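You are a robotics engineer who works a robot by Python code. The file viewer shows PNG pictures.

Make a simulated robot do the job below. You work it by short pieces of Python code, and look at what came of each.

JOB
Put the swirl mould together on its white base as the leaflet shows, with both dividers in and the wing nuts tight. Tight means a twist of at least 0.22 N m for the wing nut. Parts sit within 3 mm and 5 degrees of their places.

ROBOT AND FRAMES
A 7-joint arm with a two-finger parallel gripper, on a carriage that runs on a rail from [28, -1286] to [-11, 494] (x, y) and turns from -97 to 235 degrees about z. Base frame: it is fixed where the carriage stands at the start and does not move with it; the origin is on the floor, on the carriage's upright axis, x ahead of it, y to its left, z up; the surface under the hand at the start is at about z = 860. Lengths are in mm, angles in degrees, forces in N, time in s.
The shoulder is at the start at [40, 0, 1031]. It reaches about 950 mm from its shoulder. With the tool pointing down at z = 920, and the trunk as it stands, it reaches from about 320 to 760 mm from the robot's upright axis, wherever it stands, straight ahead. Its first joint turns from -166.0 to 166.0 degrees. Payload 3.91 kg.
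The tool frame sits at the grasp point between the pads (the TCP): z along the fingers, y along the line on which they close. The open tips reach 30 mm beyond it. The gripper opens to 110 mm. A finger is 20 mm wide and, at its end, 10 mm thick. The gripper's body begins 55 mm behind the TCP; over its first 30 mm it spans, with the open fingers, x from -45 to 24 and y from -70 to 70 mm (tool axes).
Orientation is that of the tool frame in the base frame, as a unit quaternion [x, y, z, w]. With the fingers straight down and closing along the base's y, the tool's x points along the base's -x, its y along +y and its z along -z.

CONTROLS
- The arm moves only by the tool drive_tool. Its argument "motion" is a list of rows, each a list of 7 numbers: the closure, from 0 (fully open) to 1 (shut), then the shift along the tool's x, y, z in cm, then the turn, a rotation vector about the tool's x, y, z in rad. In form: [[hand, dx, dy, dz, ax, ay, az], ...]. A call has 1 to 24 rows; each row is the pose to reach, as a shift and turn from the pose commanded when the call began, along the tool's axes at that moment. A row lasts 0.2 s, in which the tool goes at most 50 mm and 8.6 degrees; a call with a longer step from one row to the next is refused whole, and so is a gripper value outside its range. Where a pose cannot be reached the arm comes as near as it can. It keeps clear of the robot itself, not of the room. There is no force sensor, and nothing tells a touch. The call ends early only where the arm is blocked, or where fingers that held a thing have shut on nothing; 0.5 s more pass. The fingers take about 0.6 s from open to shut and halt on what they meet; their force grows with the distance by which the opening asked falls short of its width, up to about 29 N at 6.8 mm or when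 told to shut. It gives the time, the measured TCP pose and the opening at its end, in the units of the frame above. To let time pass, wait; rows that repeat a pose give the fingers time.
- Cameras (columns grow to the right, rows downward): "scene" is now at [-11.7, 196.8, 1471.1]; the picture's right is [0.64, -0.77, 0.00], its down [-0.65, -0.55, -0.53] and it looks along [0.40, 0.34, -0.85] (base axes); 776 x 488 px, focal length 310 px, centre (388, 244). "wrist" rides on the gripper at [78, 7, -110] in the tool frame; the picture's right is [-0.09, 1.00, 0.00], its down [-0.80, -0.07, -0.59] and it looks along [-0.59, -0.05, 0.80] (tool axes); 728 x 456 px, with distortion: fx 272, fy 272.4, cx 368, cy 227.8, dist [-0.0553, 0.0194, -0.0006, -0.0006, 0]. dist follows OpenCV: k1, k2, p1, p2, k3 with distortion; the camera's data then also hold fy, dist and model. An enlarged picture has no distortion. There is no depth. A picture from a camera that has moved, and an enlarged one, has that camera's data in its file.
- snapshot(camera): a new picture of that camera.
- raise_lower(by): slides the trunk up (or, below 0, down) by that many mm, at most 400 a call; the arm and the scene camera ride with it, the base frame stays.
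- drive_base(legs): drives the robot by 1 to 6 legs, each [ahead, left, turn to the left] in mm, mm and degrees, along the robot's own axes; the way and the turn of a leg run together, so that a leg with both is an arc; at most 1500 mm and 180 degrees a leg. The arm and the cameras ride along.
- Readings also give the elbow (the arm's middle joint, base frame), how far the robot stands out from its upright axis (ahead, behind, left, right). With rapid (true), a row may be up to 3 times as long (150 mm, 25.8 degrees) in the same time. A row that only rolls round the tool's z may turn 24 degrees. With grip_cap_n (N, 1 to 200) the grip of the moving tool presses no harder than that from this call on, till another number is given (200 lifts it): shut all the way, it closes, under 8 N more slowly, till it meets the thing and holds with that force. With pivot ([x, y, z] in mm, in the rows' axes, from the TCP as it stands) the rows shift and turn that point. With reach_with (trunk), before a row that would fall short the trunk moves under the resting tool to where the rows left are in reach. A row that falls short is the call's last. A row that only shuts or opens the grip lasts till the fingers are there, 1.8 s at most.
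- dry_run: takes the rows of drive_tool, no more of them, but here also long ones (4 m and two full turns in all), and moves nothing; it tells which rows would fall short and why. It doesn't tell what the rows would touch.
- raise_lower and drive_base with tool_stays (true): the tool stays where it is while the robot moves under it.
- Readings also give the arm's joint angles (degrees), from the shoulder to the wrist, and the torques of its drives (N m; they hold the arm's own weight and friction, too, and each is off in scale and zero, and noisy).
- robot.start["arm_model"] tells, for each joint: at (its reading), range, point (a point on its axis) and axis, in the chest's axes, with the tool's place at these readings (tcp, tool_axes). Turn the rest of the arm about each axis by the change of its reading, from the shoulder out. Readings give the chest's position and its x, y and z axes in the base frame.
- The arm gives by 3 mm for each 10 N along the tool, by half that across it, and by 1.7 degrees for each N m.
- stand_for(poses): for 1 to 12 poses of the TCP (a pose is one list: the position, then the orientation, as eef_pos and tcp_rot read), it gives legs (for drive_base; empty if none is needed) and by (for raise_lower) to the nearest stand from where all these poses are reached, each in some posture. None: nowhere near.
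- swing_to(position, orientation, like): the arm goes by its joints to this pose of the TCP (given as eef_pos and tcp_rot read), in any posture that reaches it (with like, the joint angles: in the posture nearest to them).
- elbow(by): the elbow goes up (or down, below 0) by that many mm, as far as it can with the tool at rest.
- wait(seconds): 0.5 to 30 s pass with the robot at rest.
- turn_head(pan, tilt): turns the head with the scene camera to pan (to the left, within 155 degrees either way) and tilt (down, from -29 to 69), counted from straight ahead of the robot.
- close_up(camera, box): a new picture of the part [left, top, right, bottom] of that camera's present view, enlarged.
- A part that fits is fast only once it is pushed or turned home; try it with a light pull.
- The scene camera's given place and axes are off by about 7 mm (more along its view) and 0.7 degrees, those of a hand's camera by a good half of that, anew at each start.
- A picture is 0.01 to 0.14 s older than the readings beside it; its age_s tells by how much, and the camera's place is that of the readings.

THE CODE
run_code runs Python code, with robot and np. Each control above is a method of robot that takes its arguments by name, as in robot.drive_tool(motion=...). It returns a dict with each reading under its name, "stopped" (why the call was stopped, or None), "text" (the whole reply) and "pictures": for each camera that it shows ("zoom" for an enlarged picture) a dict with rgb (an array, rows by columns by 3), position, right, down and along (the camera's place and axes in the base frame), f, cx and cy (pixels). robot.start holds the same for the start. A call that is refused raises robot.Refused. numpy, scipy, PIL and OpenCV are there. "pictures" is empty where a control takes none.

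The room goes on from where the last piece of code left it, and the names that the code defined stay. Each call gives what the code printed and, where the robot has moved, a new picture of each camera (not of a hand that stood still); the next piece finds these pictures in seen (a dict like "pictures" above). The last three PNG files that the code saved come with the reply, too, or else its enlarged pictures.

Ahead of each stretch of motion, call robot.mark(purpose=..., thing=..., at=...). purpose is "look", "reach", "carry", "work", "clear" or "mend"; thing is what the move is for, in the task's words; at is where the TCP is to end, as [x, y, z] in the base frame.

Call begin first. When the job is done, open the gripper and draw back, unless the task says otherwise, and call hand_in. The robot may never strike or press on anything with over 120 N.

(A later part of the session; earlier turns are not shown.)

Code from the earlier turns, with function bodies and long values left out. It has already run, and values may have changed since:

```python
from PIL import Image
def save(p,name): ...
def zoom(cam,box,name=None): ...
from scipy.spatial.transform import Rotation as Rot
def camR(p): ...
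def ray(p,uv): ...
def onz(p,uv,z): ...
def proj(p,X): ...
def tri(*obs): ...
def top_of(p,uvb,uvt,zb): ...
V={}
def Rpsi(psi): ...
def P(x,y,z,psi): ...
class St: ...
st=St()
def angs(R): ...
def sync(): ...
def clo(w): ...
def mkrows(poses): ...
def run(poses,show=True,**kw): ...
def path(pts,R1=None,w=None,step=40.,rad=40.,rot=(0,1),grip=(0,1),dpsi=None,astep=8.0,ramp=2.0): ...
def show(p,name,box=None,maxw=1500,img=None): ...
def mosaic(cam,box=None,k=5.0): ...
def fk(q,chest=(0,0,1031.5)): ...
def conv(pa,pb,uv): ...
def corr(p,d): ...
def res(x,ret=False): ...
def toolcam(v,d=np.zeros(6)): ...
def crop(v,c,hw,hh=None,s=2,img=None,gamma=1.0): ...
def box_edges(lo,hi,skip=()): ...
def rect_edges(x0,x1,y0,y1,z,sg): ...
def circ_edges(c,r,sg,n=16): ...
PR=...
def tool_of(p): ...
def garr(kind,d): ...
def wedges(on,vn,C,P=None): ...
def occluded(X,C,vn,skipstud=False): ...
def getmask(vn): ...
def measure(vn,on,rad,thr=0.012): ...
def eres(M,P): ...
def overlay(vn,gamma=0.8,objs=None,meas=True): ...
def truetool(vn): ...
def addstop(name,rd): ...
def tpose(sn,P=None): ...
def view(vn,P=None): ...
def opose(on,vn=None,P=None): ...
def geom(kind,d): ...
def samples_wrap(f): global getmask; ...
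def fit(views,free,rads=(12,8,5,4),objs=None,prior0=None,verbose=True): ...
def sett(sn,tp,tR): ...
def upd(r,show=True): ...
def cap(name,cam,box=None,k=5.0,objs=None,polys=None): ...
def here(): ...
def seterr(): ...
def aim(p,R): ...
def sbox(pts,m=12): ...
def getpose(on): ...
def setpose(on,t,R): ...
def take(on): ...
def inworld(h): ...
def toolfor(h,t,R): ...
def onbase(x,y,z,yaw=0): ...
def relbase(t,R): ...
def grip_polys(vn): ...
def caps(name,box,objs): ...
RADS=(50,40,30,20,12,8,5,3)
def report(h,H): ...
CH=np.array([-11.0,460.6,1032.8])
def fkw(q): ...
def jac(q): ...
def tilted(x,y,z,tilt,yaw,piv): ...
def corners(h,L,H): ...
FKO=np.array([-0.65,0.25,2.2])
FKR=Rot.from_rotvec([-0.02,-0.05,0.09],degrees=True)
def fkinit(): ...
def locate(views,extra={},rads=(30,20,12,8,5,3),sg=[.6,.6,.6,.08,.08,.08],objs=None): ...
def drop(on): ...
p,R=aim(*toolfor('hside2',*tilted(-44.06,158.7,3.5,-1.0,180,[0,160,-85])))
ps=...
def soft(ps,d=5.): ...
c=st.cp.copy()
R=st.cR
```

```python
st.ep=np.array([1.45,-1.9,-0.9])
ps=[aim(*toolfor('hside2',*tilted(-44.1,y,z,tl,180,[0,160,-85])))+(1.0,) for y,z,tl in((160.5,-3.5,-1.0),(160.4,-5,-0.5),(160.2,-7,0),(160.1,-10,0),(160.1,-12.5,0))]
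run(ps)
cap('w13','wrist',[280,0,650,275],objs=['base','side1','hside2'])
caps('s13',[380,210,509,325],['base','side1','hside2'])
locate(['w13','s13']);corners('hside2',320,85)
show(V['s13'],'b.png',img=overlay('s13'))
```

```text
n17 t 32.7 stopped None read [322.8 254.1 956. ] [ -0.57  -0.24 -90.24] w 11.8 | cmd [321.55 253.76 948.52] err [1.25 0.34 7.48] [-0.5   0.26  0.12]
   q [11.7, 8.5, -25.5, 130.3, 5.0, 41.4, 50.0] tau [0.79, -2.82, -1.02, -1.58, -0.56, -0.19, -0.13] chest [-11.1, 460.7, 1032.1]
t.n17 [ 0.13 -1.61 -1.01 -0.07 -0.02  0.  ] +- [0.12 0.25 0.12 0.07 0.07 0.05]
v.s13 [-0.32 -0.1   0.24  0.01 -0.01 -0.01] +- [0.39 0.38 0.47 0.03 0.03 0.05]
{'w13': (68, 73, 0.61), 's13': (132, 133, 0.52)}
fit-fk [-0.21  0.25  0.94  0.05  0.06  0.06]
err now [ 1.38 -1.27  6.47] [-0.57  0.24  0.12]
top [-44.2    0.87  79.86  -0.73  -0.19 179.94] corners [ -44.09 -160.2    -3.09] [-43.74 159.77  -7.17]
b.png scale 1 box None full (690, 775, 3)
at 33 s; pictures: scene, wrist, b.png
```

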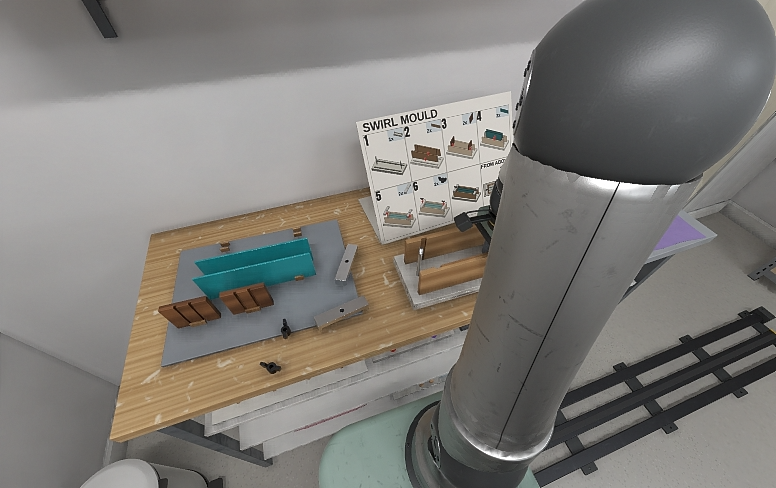

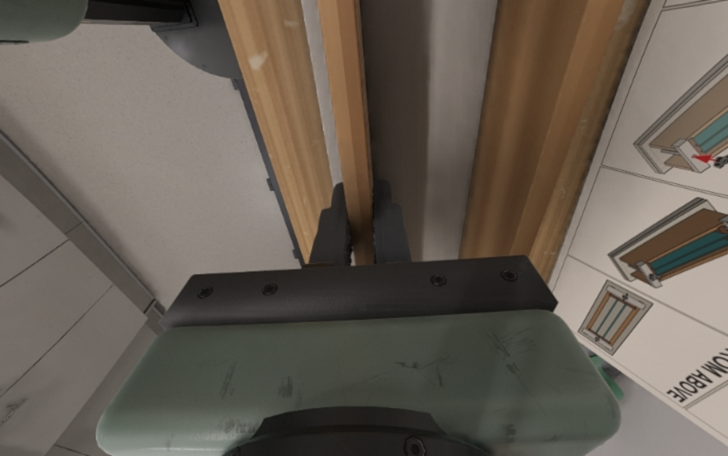

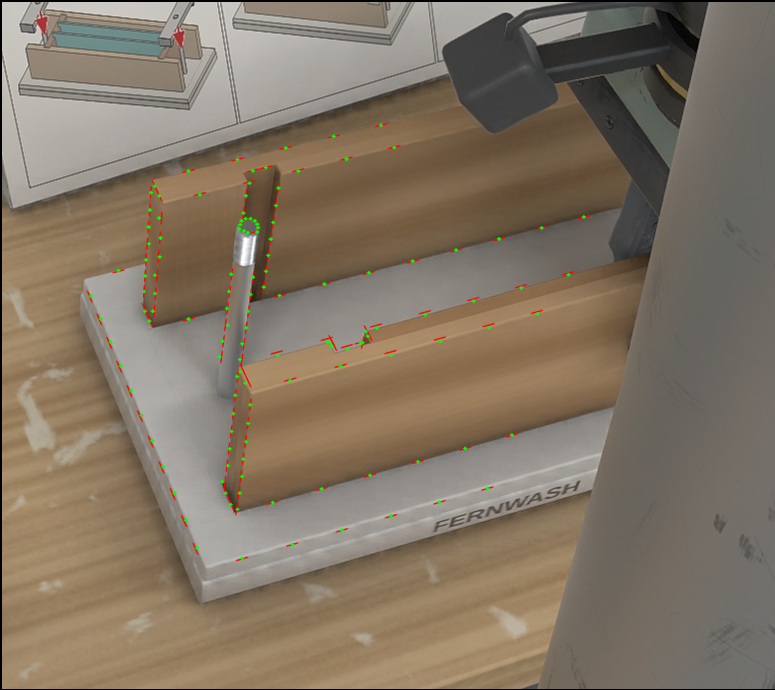

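```python
locate(['w13','s13'],{'hside2':[1,.1,1,.1,2,.05]});corners('hside2',320,85)
show(V['s13'],'b.png',img=overlay('s13'));show(V['w13'],'a.png',img=overlay('w13'))
```

```text
t.n17 [ 0.14 -1.45 -1.   -0.04 -0.01 -0.01] +- [0.12 0.52 0.11 0.07 0.07 0.05]
v.s13 [-0.31 -0.04  0.26  0.01 -0.01 -0.01] +- [0.39 0.39 0.47 0.03 0.03 0.05]
hside2 [ -0.6    0.13  10.06  -0.06  -0.92 -90.  ] +- [0.55 0.06 0.54 0.1  0.29 0.04]
{'w13': (71, 74, 0.48), 's13': (131, 132, 0.32)}
fit-fk [-0.19  0.41  0.95  0.07  0.07  0.05]
err now [ 1.4  -1.11  6.48] [-0.54  0.25  0.11]
top [-44.19   1.15  79.49  -1.53  -0.19 179.91] corners [ -44.15 -161.05   -1.21] [-43.67 158.83  -9.74]
b.png scale 1 box None full (690, 775, 3)
a.png scale 0.7736 box None full (1434, 1939, 3)
at 33 s; pictures: b.png, a.png
```

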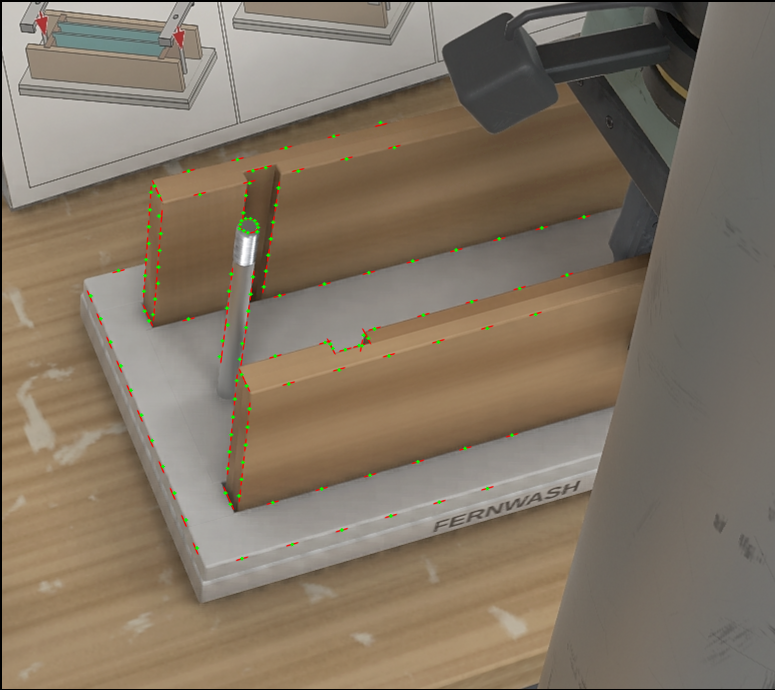

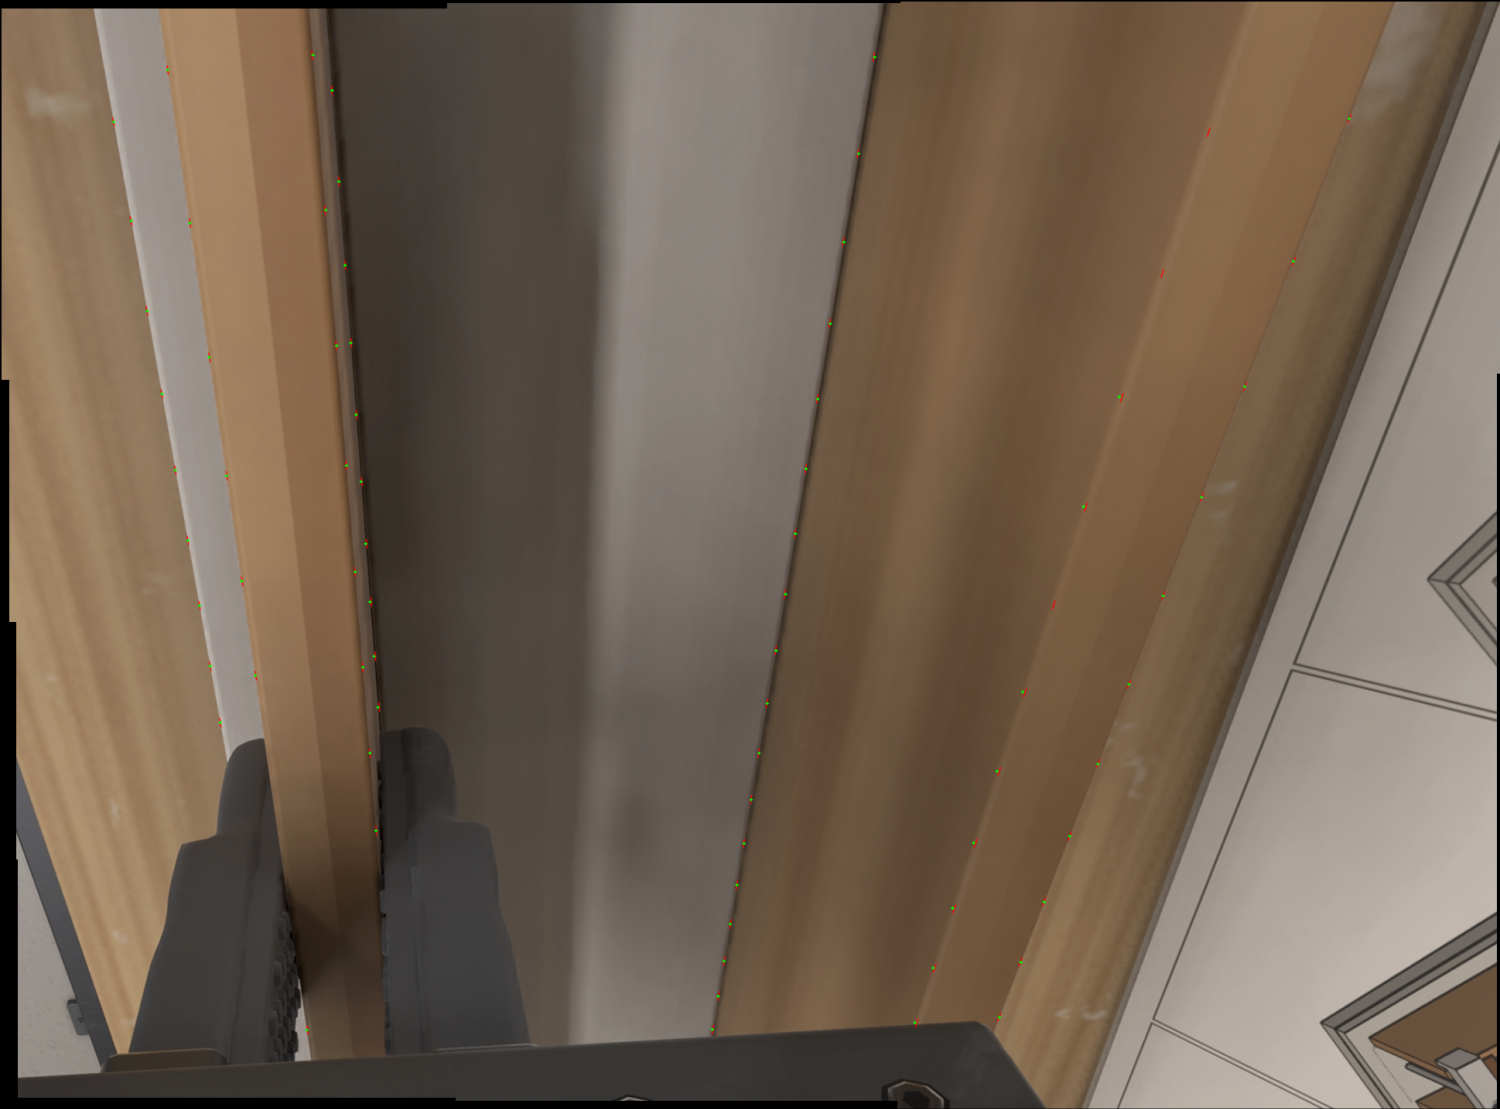

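```python
robot.mark(purpose='mend',thing='second long side',at=[323,254,956])
c=st.cp.copy()
R=Rot.from_euler('x',-0.7,degrees=True)*st.cR
run([(c+[0,0.8,8.0],R,1.0),(c+[0,2.6,8.6],R,1.0)])
cap('w14','wrist',[280,0,650,275],objs=['base','side1','hside2'])
caps('s14',[380,210,509,325],['base','side1','hside2'])
locate(['w14','s14'],{'hside2':[.5,.1,.5,.1,2,.05]});corners('hside2',320,85)
show(V['s14'],'b.png',img=overlay('s14'))
```

```text
n18 t 33.4 stopped None read [322.2 254.4 957.3] [ -0.73  -0.57 -90.17] w 11.8 | cmd [321.55 256.36 957.12] err [ 0.65 -1.96  0.18] [ 0.04 -0.07  0.2 ]
   q [11.5, 7.7, -25.5, 130.5, 4.6, 41.8, 50.4] tau [-0.29, -9.28, -0.1, -5.75, -0.2, 0.53, 0.0] chest [-9.8, 460.5, 1030.5]
t.n18 [-0.03 -0.52  0.59  0.07  0.08 -0.03] +- [0.12 0.41 0.12 0.07 0.07 0.05]
v.s14 [-0.32  0.02  0.28  0.01 -0.   -0.01] +- [0.39 0.38 0.47 0.03 0.03 0.05]
hside2 [ -0.4    0.11  10.13  -0.06  -0.84 -90.  ] +- [0.4  0.05 0.38 0.1  0.23 0.04]
{'w14': (69, 75, 0.39), 's14': (134, 135, 0.31)}
fit-fk [ 0.29 -0.26  1.84  0.   -0.01  0.03]
err now [ 0.63 -2.48  0.77] [0.11 0.01 0.17]
top [-45.03   2.19  82.45  -1.5   -0.42 179.97] corners [ -44.48 -159.98    1.66] [-44.32 159.92  -6.69]
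b.png scale 1 box None full (690, 775, 3)
at 33 s; pictures: scene, wrist, b.png
```

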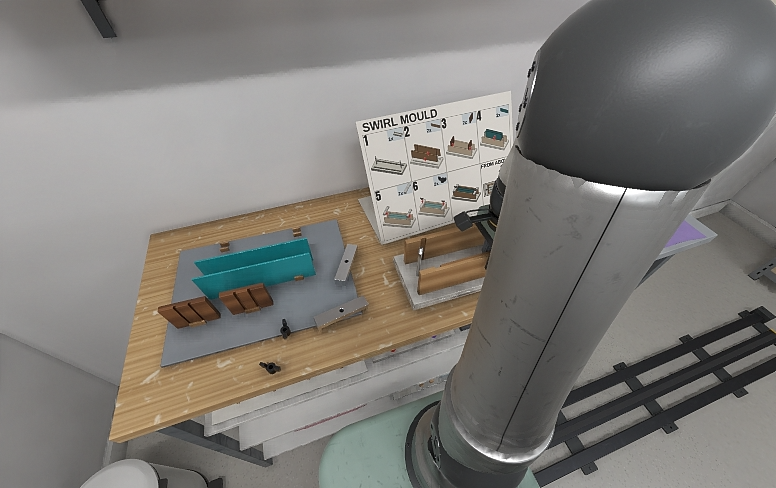

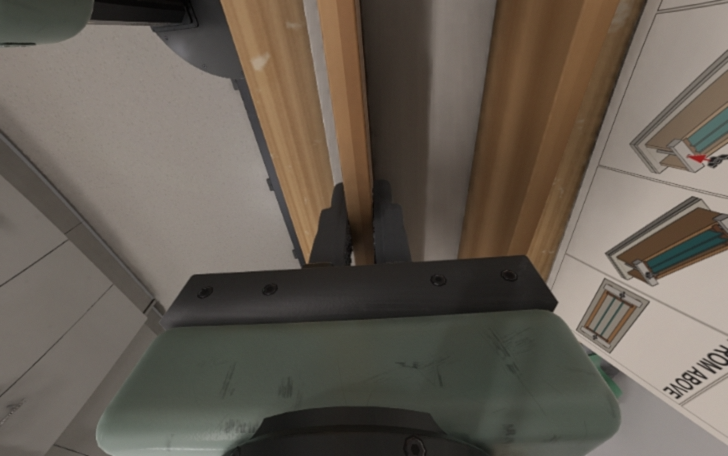

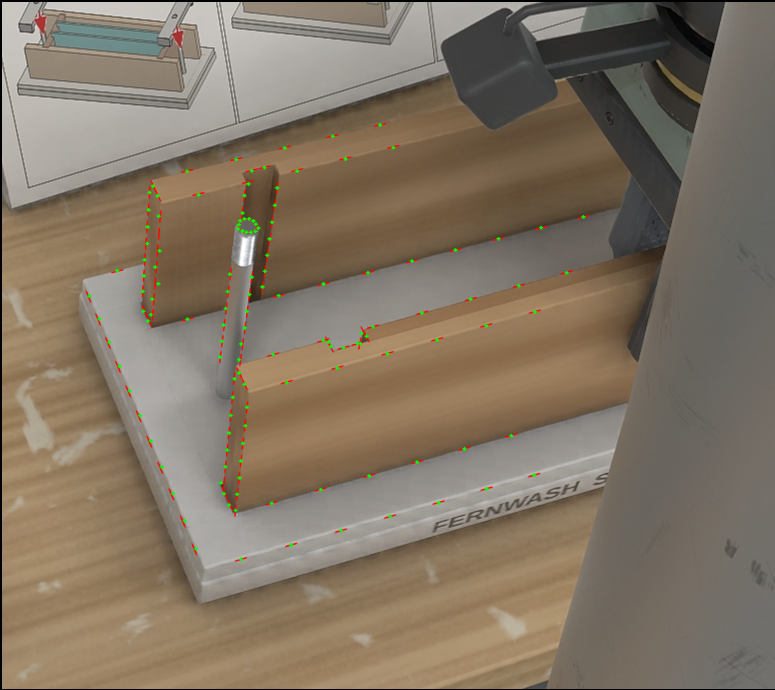

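```python
def fkinit():
    p,R=fkw(st.r['joint angles']);dz=st.r['chest position'][2]-CH[2]
    if abs(dz)>4: p=p+[0,0,dz];print('TRUNK MOVED',dz)
    sett(st.sn,p-FKO,FKR.inv()*R);return PR['t.'+st.sn].copy()
FKO=np.array([-0.75,0.35,2.15])
st.ep=np.array([0.9,-2.4,-0.3]);st.eR=Rot.from_rotvec([0.05,0.15,0.17],degrees=True)
robot.mark(purpose='carry',thing='second long side',at=[323,252,950])
ps=[aim(*toolfor('hside2',*tilted(-44.1,y,z,tl,180,[0,160,-85])))+(1.0,) for y,z,tl in((160.7,-7.5,-1.4),(160.6,-8,-0.8),(160.3,-8.5,-0.2),(160.0,-10,0),(160.0,-12.5,0))]
run(ps)
cap('w15','wrist',[280,0,650,275],objs=['base','side1','hside2'])
caps('s15',[380,210,509,325],['base','side1','hside2'])
locate(['w15','s15'],{'hside2':[.5,.1,.5,.1,2,.05]});corners('hside2',320,85)
show(V['s15'],'b.png',img=overlay('s15'))
```

```text
n19 t 34.7 stopped None read [322.  252.7 951.9] [  0.81   0.16 -90.16] w 11.6 | cmd [322.12 254.35 948.22] err [-0.12 -1.65  3.68] [0.02 0.38 0.18]
   q [12.6, 9.6, -25.2, 129.8, 6.8, 42.4, 48.0] tau [-0.32, -7.98, 0.39, -4.49, 0.1, 0.4, -0.2] chest [-10.0, 460.7, 1030.8]
t.n19 [ 1.09 -0.28 -0.85  0.03  0.08 -0.01] +- [0.11 0.41 0.11 0.07 0.07 0.05]
v.s15 [-0.35 -0.    0.27  0.01 -0.01 -0.01] +- [0.39 0.39 0.47 0.03 0.03 0.05]
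hside2 [ -0.16   0.1   10.16  -0.06  -0.91 -90.  ] +- [0.4  0.06 0.4  0.1  0.24 0.04]
{'w15': (66, 73, 0.33), 's15': (126, 129, 0.39)}
fit-fk [ 0.13 -0.38  0.36 -0.01 -0.06  0.04]
err now [ 0.96 -1.93  2.82] [0.05 0.46 0.17]
top [-44.     0.23  75.65  -0.07   0.31 180.  ] corners [ -44.46 -159.88   -9.16] [-44.45 160.12  -9.55]
b.png scale 1 box None full (690, 775, 3)
at 35 s; pictures: scene, wrist, b.png
```

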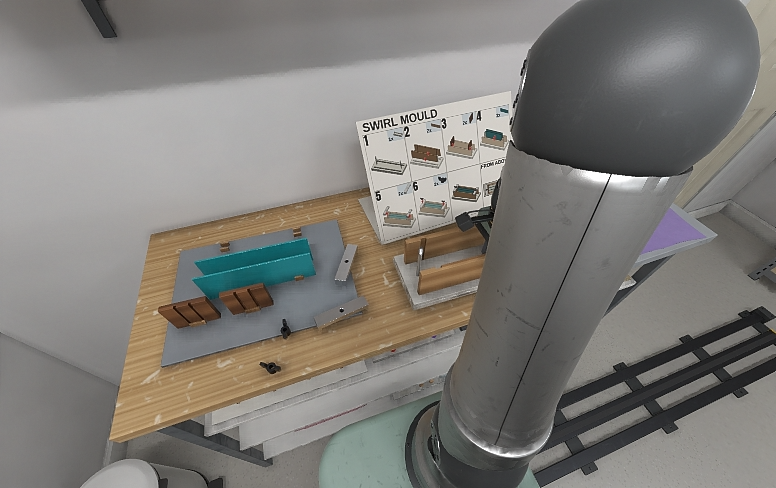

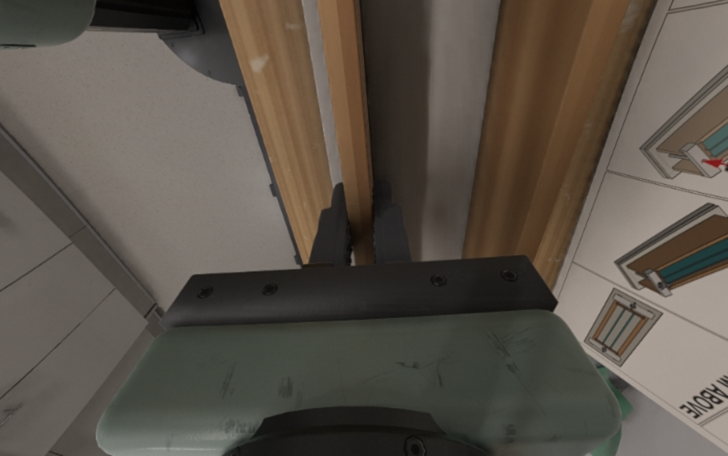

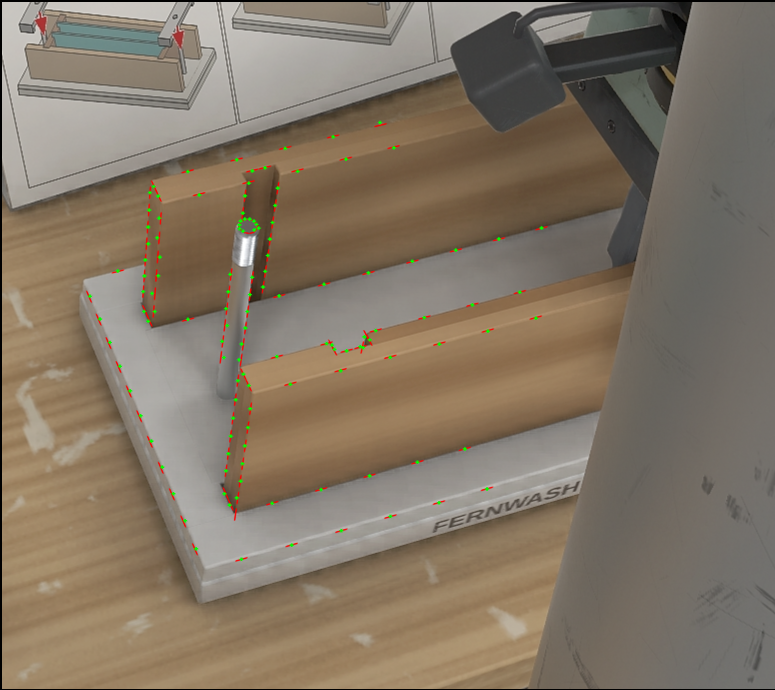

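```python
drop('side2')
def release(w,up,thing,pre=2.0):
    c=st.cp.copy();robot.mark(purpose='clear',thing=thing,at=[float(c[0]),float(c[1]),float(c[2]+up)])
    run([(c+[0,0,z],st.cR,clo(w)) for z in(pre,pre+8,(pre+8+up)/2,up)])
release(30,62,'second long side',3)
t,Re=getpose('end2');g=t+Re.apply([0,21,-5])
st.ep=np.array([0.8,-0.6,0]);st.eR=Rot.from_rotvec([0.0,0.4,0.0],degrees=True)
p,R=aim(g+[0.2,0,0],Rpsi(-91.2));print(g)
robot.mark(purpose='reach',thing='first end plate',at=[float(x) for x in g])
ps=path([(330,320,1035),(p[0],p[1],1030),p],R,rad=35,rot=(0.1,0.8),step=46,ramp=1.5)
run(ps+[(p,R,1.0)])
cap('w16','wrist',[60,0,650,275],objs=['div1','div2','end1','end2','nutA','nutB'])
caps('s16',[150,225,345,385],['div1','div2','end1','end2','nutA','nutB'])
caps('s16b',[385,205,569,320],['base','side1','side2'])
fit(['s16b'],{'v.s16b':[.5,.5,.5,.05,.05,.05],'side2':[.3,.3,.5,.2,.5,.1]},prior0={'v.s16b':PR['v.s2']});print(relbase(*getpose('side2')))
show(V['s16b'],'b.png',img=overlay('s16b'))
locate(['w16','s16'],{'end2':[1,1,1,.3,1,.5],'D.end':[.1,.2,.5,.2,.3,.3]},rads=RADS)
take('end2')
show(V['w16'],'a.png',img=overlay('w16'),maxw=1900)
```

```text
n20 t 36.1 stopped None read [ 320.9  252.4 1010.8] [  0.81   0.16 -90.16] w 30.0 | cmd [ 322.12  254.35 1010.22] err [-1.22 -1.95  0.58] [0.02 0.38 0.18]
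   q [11.1, 2.8, -25.6, 125.7, 2.1, 52.4, 52.6] tau [-0.04, -8.04, 0.36, -6.57, 0.01, 0.08, -0.17] chest [-10.2, 460.7, 1030.6]
[408.43 784.22 937.31]
n21 t 40.0 stopped None read [409.1 782.9 939.5] [ -0.32   0.   -91.3 ] w 11.4 | cmd [407.83 784.82 937.31] err [ 1.27 -1.92  2.19] [-0.32  0.4  -0.1 ]
   q [-32.8, 26.8, 9.1, 105.1, -5.7, 48.6, 136.3] tau [-0.84, -17.05, 1.56, -5.97, 0.0, -0.07, -0.07] chest [-10.0, 460.6, 1031.0]
v.s16b [-0.22 -0.08  0.32  0.01  0.02 -0.  ] +- [0.42 0.39 0.45 0.03 0.03 0.04]
side2 [323.11 252.42 961.04  -0.04   0.16 179.81] +- [0.21 0.28 0.35 0.15 0.39 0.08]
{'s16b': (155, 156, 0.22)}
[-44.11   0.21  75.48  -0.04   0.16 179.98]
b.png scale 1 box None full (690, 1104, 3)
t.n21 [ 0.3  -0.28 -1.42  0.01  0.05 -0.04] +- [0.04 0.04 0.06 0.04 0.03 0.02]
v.s16 [-0.17 -0.01  0.08 -0.    0.    0.01] +- [0.37 0.38 0.37 0.03 0.03 0.03]
end2 [408.98 763.23 942.12  -0.21  -0.13  -1.53] +- [0.1  0.13 0.25 0.15 0.11 0.15]
D.end [85.08 75.03 11.98 13.42  4.77  4.84] +- [0.08 0.18 0.07 0.05 0.09 0.09]
{'w16': (281, 318, 0.6), 's16': (240, 245, 0.31)}
fit-fk [ 0.69 -0.39  0.34 -0.15  0.07 -0.12]
err now [ 1.57 -2.2   0.77] [-0.31  0.46 -0.14]
hend2 [19.41  0.03  3.93  0.18  0.11 89.81]
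a.png scale 0.6181 box None full (1434, 3074, 3)
at 40 s; pictures: scene, wrist, b.png, a.png
```

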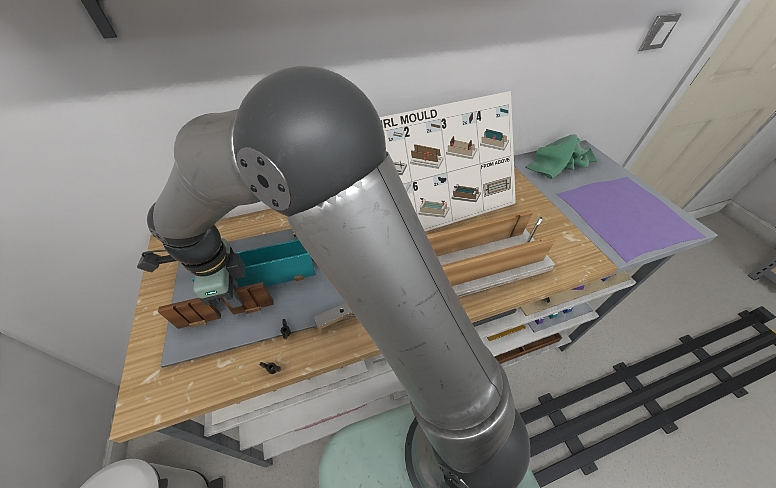

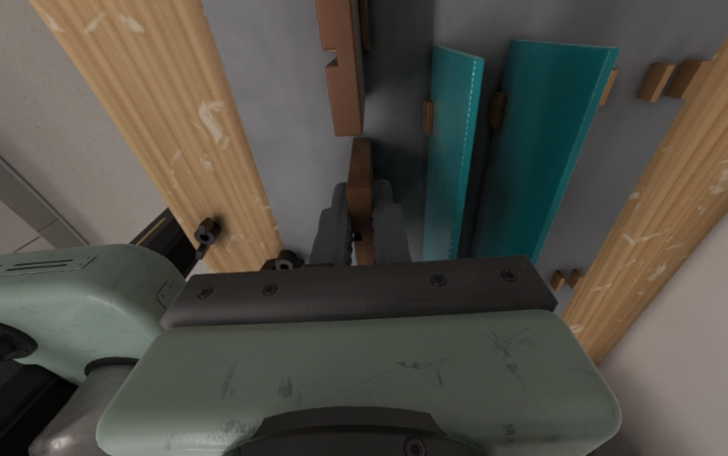

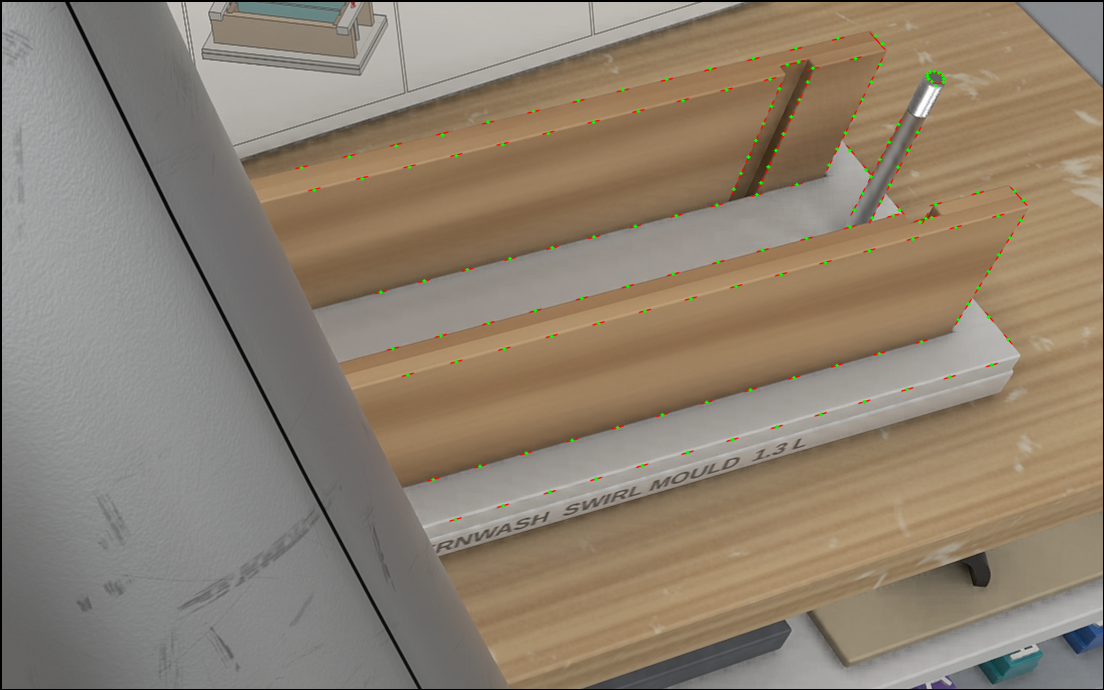

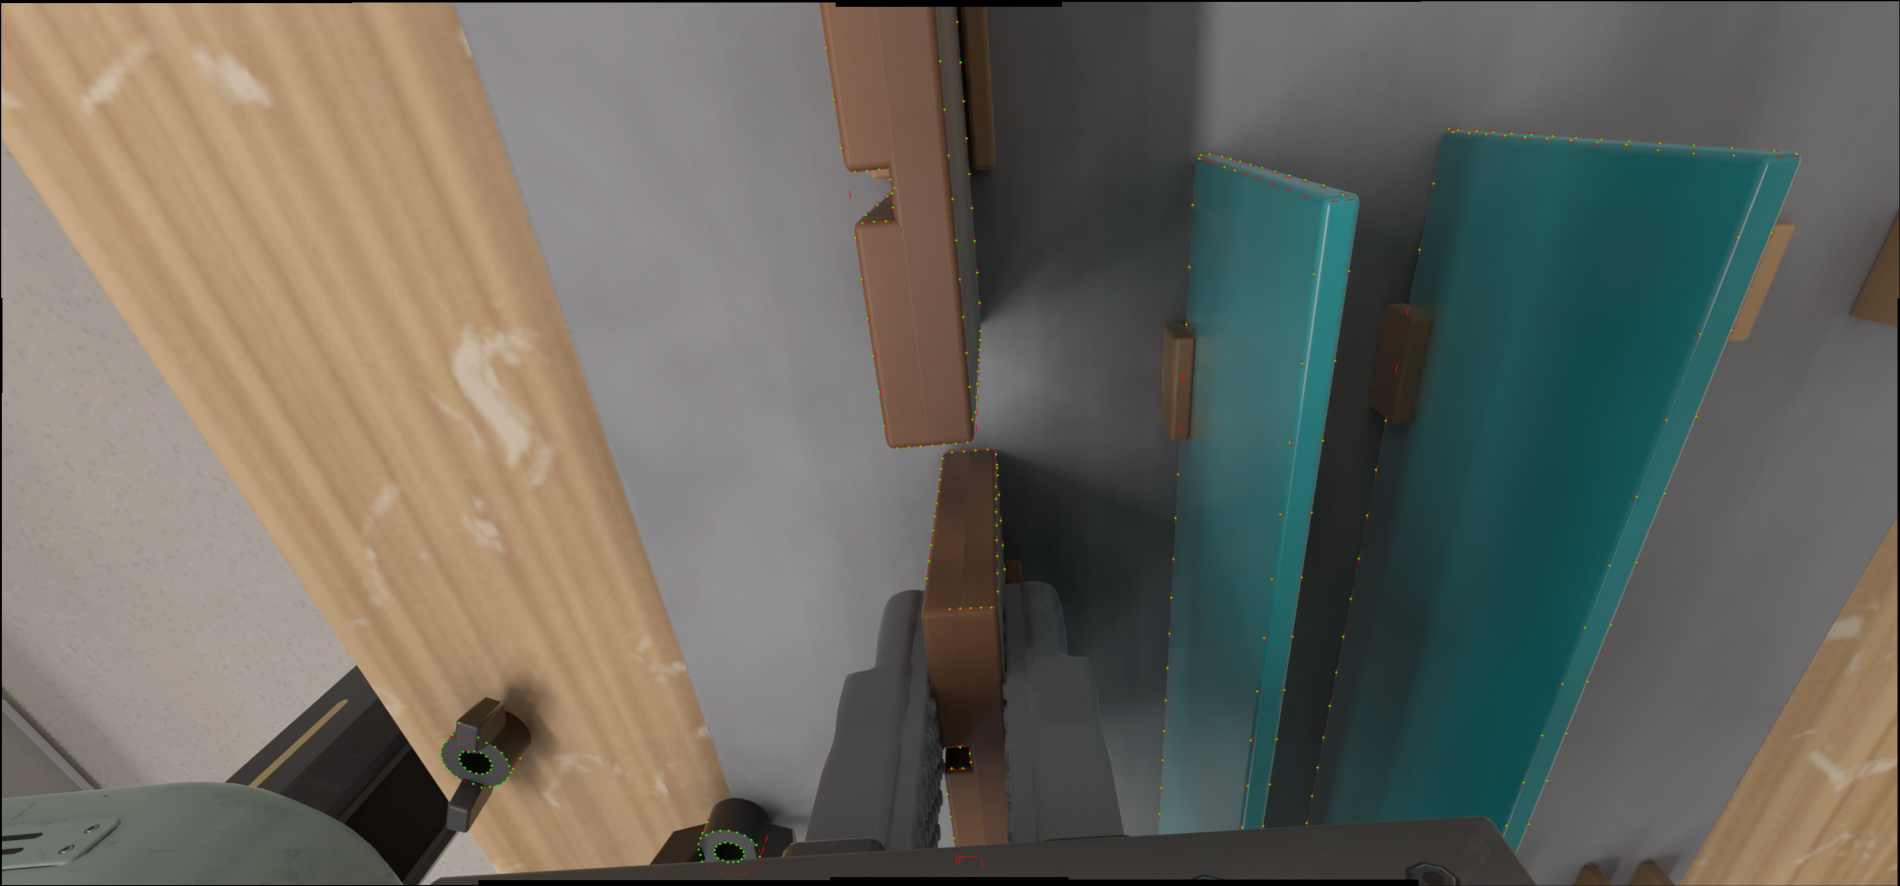

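```python
PR['hend2'][[1,3,5]]=[0.08,-0.05,90.0]
def tiltedy(x,y,z,tilt,yaw,piv):
    t,Rb=onbase(x,y,z);T=Rb*Rot.from_euler('y',tilt,degrees=True)
    return t-T.apply(piv),T*Rot.from_euler('z',yaw,degrees=True)
st.ep=np.array([1.5,-1.0,-0.3]);st.eR=Rot.from_rotvec([0.1,0.45,-0.1],degrees=True)
p,R=aim(*toolfor('hend2',*tiltedy(-41.3,120.35,79.5,-1.5,90,[-42.5,0,-75])))
c=st.cp
ps=soft(path([(c[0],c[1],1060),(p[0]+8,p[1]+70,1090),(p[0],p[1],1090),p],R,rad=25,rot=(0.17,0.75),step=45,ramp=1.5))
for a,b,g in ps: print(a,angs(b))
assert all(a[2]>1070 or a[1]<375 or a[1]>470 for a,b,g in ps)
robot.mark(purpose='carry',thing='first end plate',at=[348,372,956])
run(ps)
cap('w17','wrist',[60,0,580,275],objs=['base','side1','side2','hend2'])
caps('s17',[365,190,494,325],['base','side1','side2','hend2'])
locate(['w17','s17'],{'hend2':[.3,.1,.3,.05,.3,.03],'side1':[.3,.3,.4,.1,.3,.1],'side2':[.3,.3,.4,.1,.3,.1]},rads=RADS);corners('hend2',85,75)
def notches(sg):
    for o in('side1','side2'):
        t,R=getpose(o);d=PR['D.side']
        for s in(-1,1):
            x=relbase(t+R.apply([-d[2]/2+d[5],s*d[3],0]),R)
            if x[1]*sg>0: print(o,'notch floor',x)
notches(1)
show(V['w17'],'a.png',img=overlay('w17'),maxw=1900);show(V['s17'],'b.png',img=overlay('s17'))
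```

```text
[407.83 784.82 959.41] [ -0.   -0.4 -91.2]
[ 407.83  784.82 1003.61] [ -0.   -0.4 -91.2]
[ 407.65  783.66 1043.17] [ -0.04  -0.43 -88.77]
[ 404.37  762.87 1060.62] [ -0.14  -0.55 -80.92]
[ 399.97  734.94 1064.38] [ -0.23  -0.69 -73.06]
[ 395.53  706.82 1066.85] [ -0.29  -0.83 -65.21]
[ 391.1   678.7  1069.32] [ -0.34  -0.98 -57.35]
[ 386.67  650.58 1071.8 ] [ -0.37  -1.14 -49.5 ]
[ 382.24  622.46 1074.27] [ -0.37  -1.3  -41.64]
[ 377.8   594.34 1076.74] [ -0.36  -1.46 -33.78]
[ 373.37  566.22 1079.21] [ -0.32  -1.61 -25.93]
[ 368.94  538.1  1081.68] [ -0.26  -1.76 -18.07]
[ 364.51  509.98 1084.15] [ -0.18  -1.9  -10.21]
[ 360.07  481.86 1086.62] [-0.08 -2.02 -2.35]
[ 354.11  441.77 1089.42] [-0.05 -2.06 -0.07]
[ 348.81  397.89 1089.99] [-0.05 -2.06 -0.07]
[ 346.04  373.62 1059.07] [-0.05 -2.06 -0.07]
[ 346.02  373.45 1041.97] [-0.05 -2.06 -0.07]
[ 346.01  373.4  1036.97] [-0.05 -2.06 -0.07]
n22 t 44.2 stopped None read [ 348.5  370.9 1039.3] [ 0.11 -1.72  0.  ] w 11.4 | cmd [ 346.01  373.4  1036.97] err [ 2.49 -2.5   2.33] [0.16 0.34 0.07]
   q [-0.6, -5.1, -16.1, 128.9, -1.1, 54.4, -14.4] tau [-0.43, -6.65, 1.24, -7.28, -0.05, 0.12, -0.05] chest [-9.9, 460.7, 1031.0]
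t.n22 [-0.18  1.02 -1.08  0.02  0.11  0.03] +- [0.15 0.12 0.22 0.05 0.06 0.02]
v.s17 [-0.33  0.07  0.33  0.01 -0.01 -0.01] +- [0.38 0.38 0.47 0.03 0.03 0.04]
hend2 [19.67  0.16  4.09 -0.03  0.08 89.99] +- [0.14 0.05 0.24 0.04 0.12 0.03]
side1 [411.1  252.43 960.55   0.01  -0.31  -0.29] +- [0.15 0.13 0.23 0.07 0.17 0.06]
side2 [322.97 252.38 961.02  -0.03   0.06 179.81] +- [0.11 0.12 0.24 0.08 0.17 0.04]
{'w17': (311, 322, 0.63), 's17': (160, 161, 0.27)}
fit-fk [0.16 0.05 0.68 0.03 0.02 0.1 ]
err now [ 2.31 -1.49  1.25] [0.18 0.45 0.1 ]
top [  0.29 120.01 157.3    0.11  -1.53  90.2 ] corners [-40.19 120.01  81.19] [ 44.78 120.29  83.47]
side1 notch floor [ 42.95 120.63  75.01   0.01  -0.31  -0.12]
side2 notch floor [-43.05 120.32  75.39  -0.03   0.06 179.99]
a.png scale 0.6998 box None full (1433, 2715, 3)
b.png scale 1 box None full (810, 775, 3)
at 44 s; pictures: scene, wrist, a.png, b.png
```

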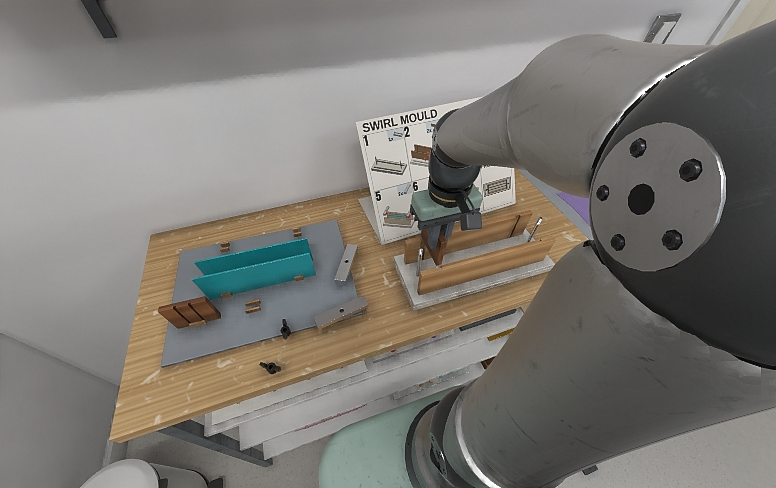

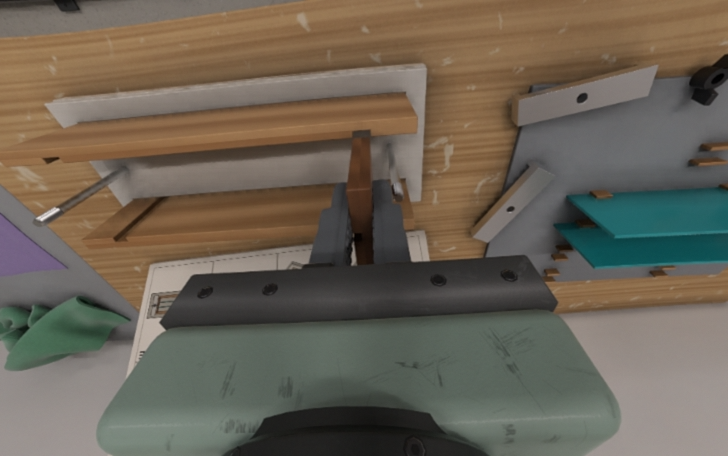

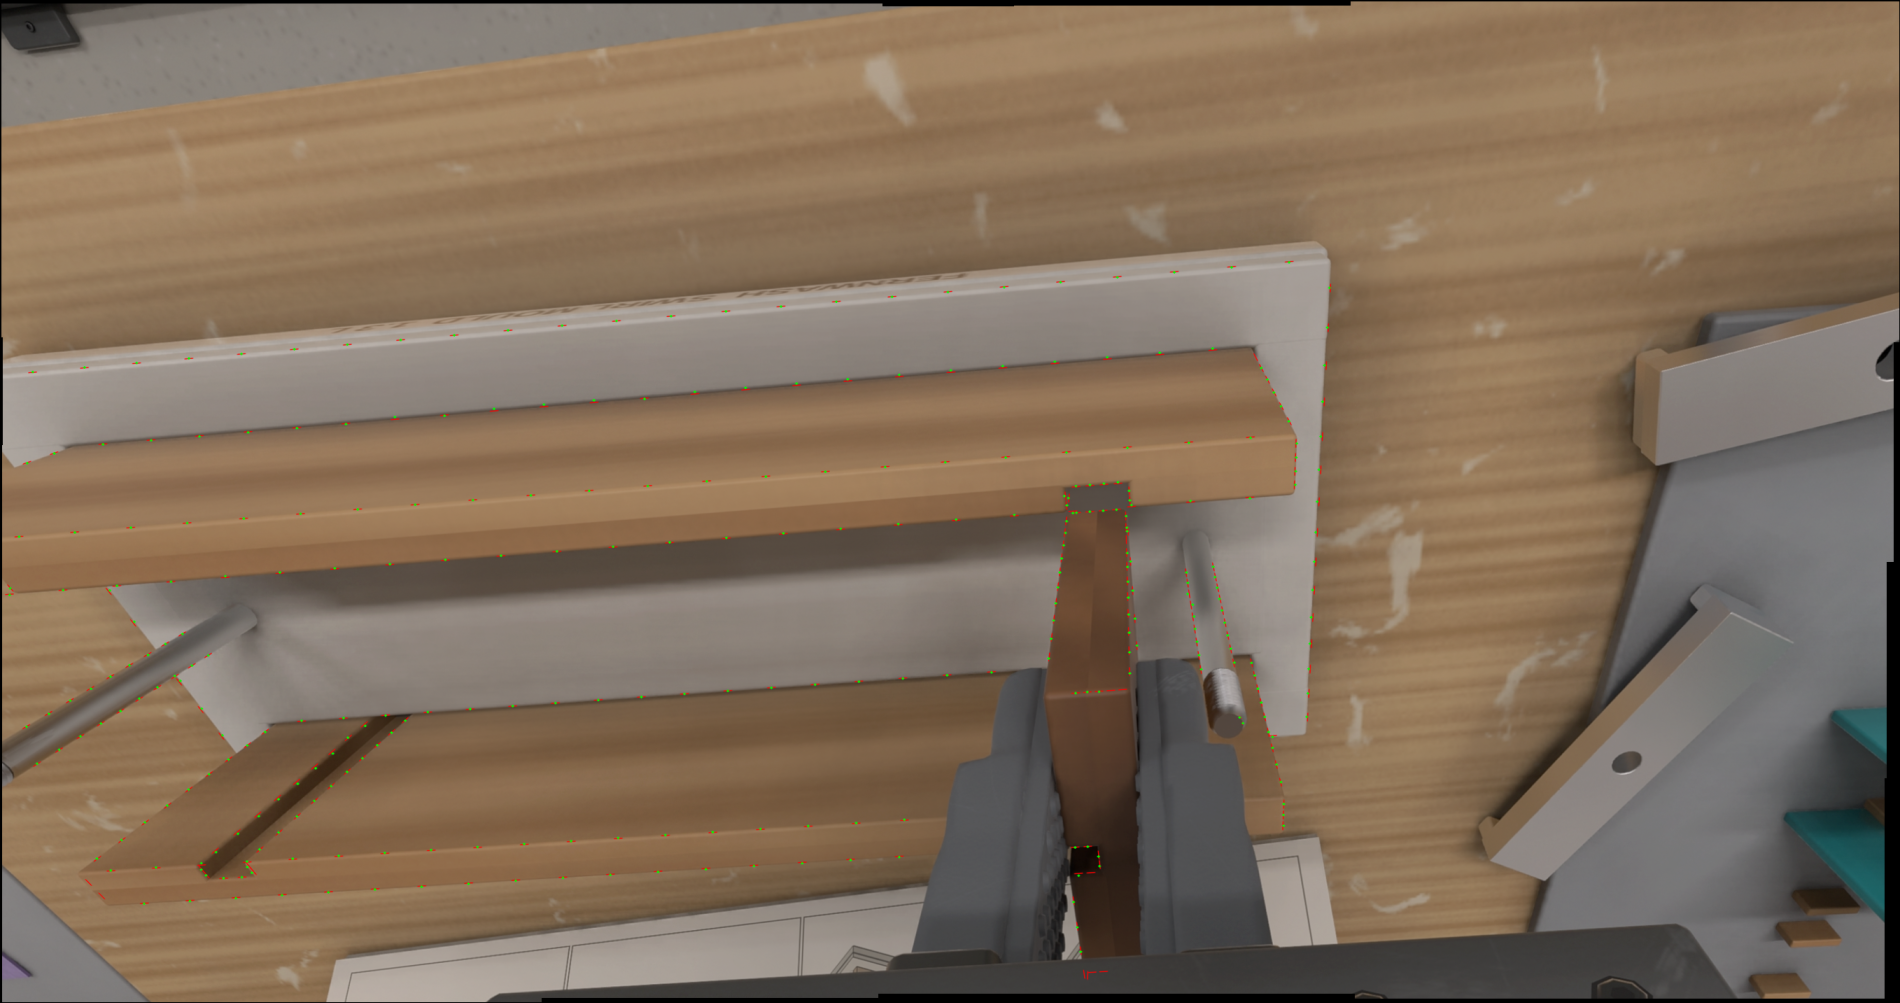

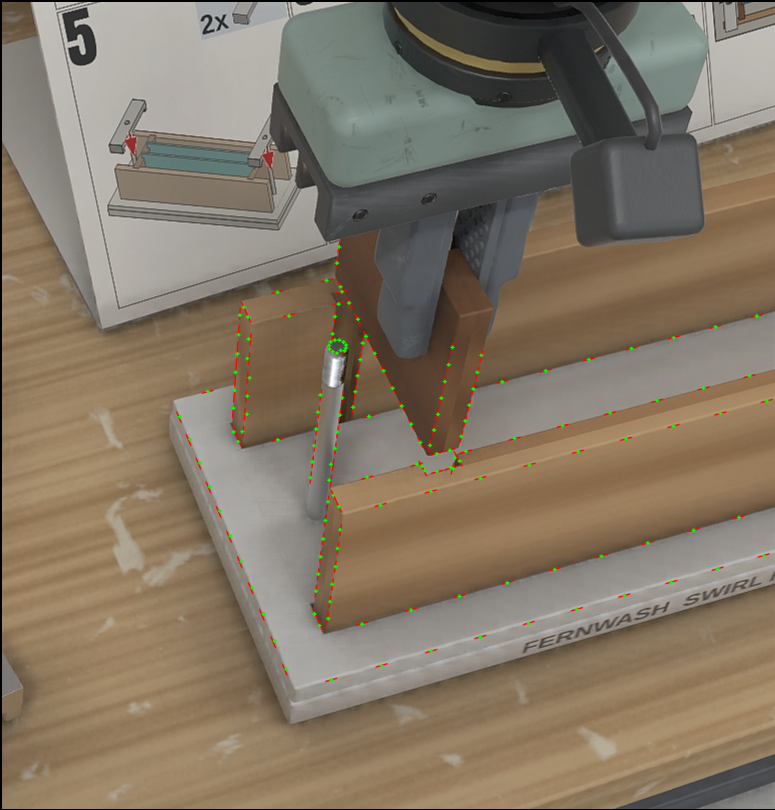

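```python
c=st.cp.copy();R=st.cR
run([(c+[-1.6,0.35,-2.5],R,1.0),(c+[-2.2,0.35,-5.0],R,1.0)])
def look_end(n,h,sb=[365,190,494,325],wb=[200,30,480,260],extra={}):
    ob=[o for o in INMOULD]+[h]
    cap('w%s'%n,'wrist',wb,objs=ob);vs=['w%s'%n]
    if sb: caps('s%s'%n,sb,ob);vs.append('s%s'%n)
    locate(vs,extra)
INMOULD=['base','side1','side2']
look_end(18,'hend2');corners('hend2',85,75)
def near(vn,X,name,hw=220,hh=160,s=2,ov=True):
    o,_=crop(V[vn],proj(view(vn),X)[0],hw,hh,s,overlay(vn) if ov else None,1 if ov else 0.75);Image.fromarray(o).save(name)
near('w18',onbase(-42,120,75)[0],'a.png')
```

```text
n23 t 44.8 stopped None read [ 345.9  372.7 1033.4] [ 0.11 -1.72  0.  ] w 11.4 | cmd [ 343.81  373.75 1031.97] err [ 2.09 -1.05  1.43] [0.16 0.34 0.07]
   q [-0.5, -5.1, -16.2, 129.7, -1.1, 53.5, -14.6] tau [-0.19, -6.13, 1.07, -6.7, 0.05, 0.0, -0.13] chest [-10.0, 460.6, 1031.0]
t.n23 [ 0.25 -1.21  0.23  0.04  0.02  0.03] +- [0.12 0.13 0.22 0.06 0.05 0.04]
v.s18 [-0.35  0.1   0.33  0.01 -0.01 -0.  ] +- [0.38 0.38 0.47 0.03 0.03 0.04]
{'w18': (185, 187, 0.76), 's18': (151, 152, 0.28)}
fit-fk [0.24 0.05 0.54 0.06 0.03 0.09]
err now [ 2.34 -2.27  1.65] [0.2  0.36 0.1 ]
top [ -1.89 119.57 152.74   0.13  -1.62  90.2 ] corners [-42.26 119.6   76.57] [ 42.71 119.88  78.97]
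at 45 s; pictures: scene, wrist, a.png
```

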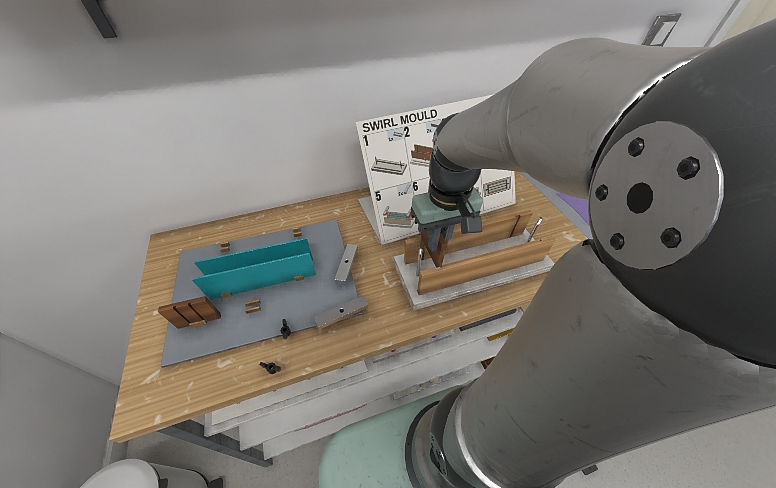

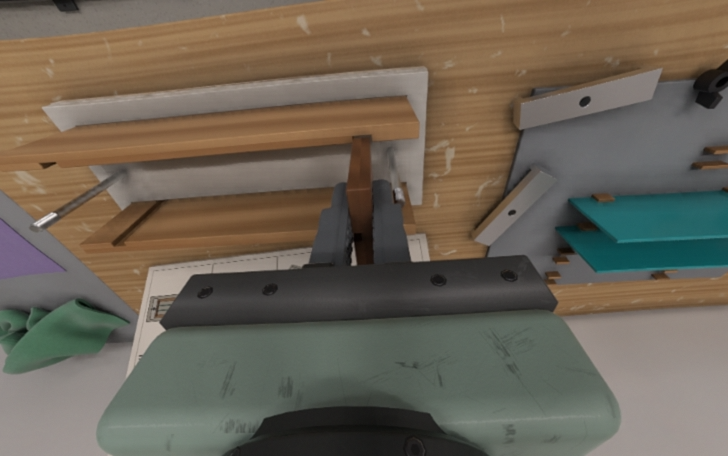

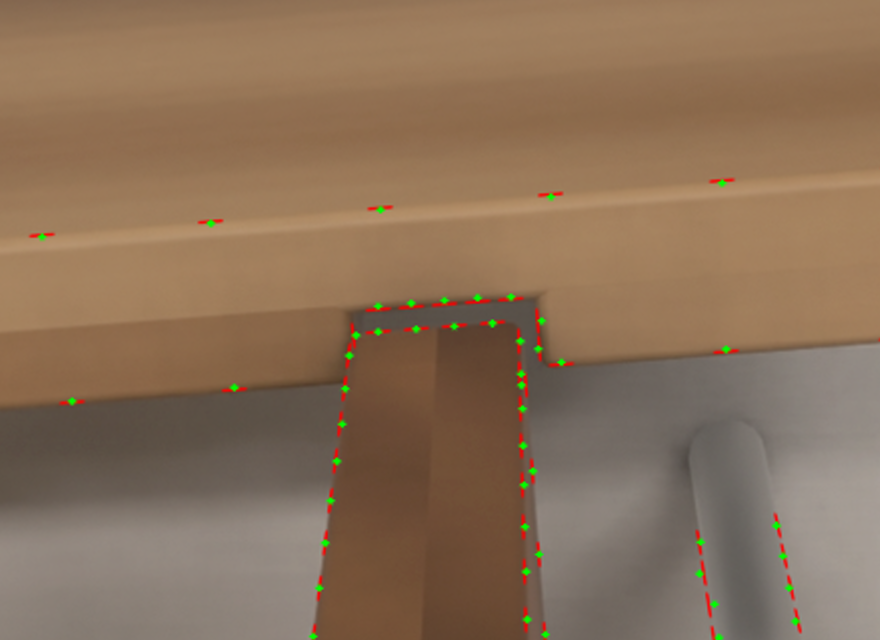

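```python
c=st.cp.copy();R=st.cR
run([(c+[-0.1,1.0,-0.6],R,1.0),(c+[-0.3,1.0,-1.7],R,1.0),(c+[-0.4,1.0,-3.0],R,1.0)])
look_end(19,'hend2');corners('hend2',85,75)
near('w19',onbase(-42,120,75)[0],'a.png')
```

```text
n24 t 45.8 stopped None read [ 345.8  373.1 1030.7] [-0.   -1.72  0.  ] w 11.4 | cmd [ 343.41  374.75 1028.97] err [ 2.39 -1.65  1.73] [0.05 0.34 0.07]
   q [-0.6, -4.9, -16.1, 130.2, -1.1, 52.9, -14.4] tau [-0.32, -6.56, 1.12, -6.28, -0.04, 0.03, -0.09] chest [-10.0, 460.6, 1031.0]
t.n24 [-0.23 -0.41 -0.54  0.09  0.12  0.03] +- [0.12 0.12 0.22 0.06 0.05 0.04]
v.s19 [-0.4  -0.01  0.35  0.01 -0.01 -0.01] +- [0.38 0.38 0.47 0.03 0.03 0.04]
{'w19': (182, 185, 0.89), 's19': (148, 148, 0.29)}
fit-fk [ 0.47 -0.23  0.9   0.02  0.02  0.08]
err now [ 2.16 -2.06  1.19] [0.14 0.46 0.1 ]
top [ -2.46 120.78 149.24   0.07  -1.52  90.19] corners [-42.95 120.72  73.14] [ 42.02 121.01  75.4 ]
at 46 s; pictures: scene, wrist, a.png
```

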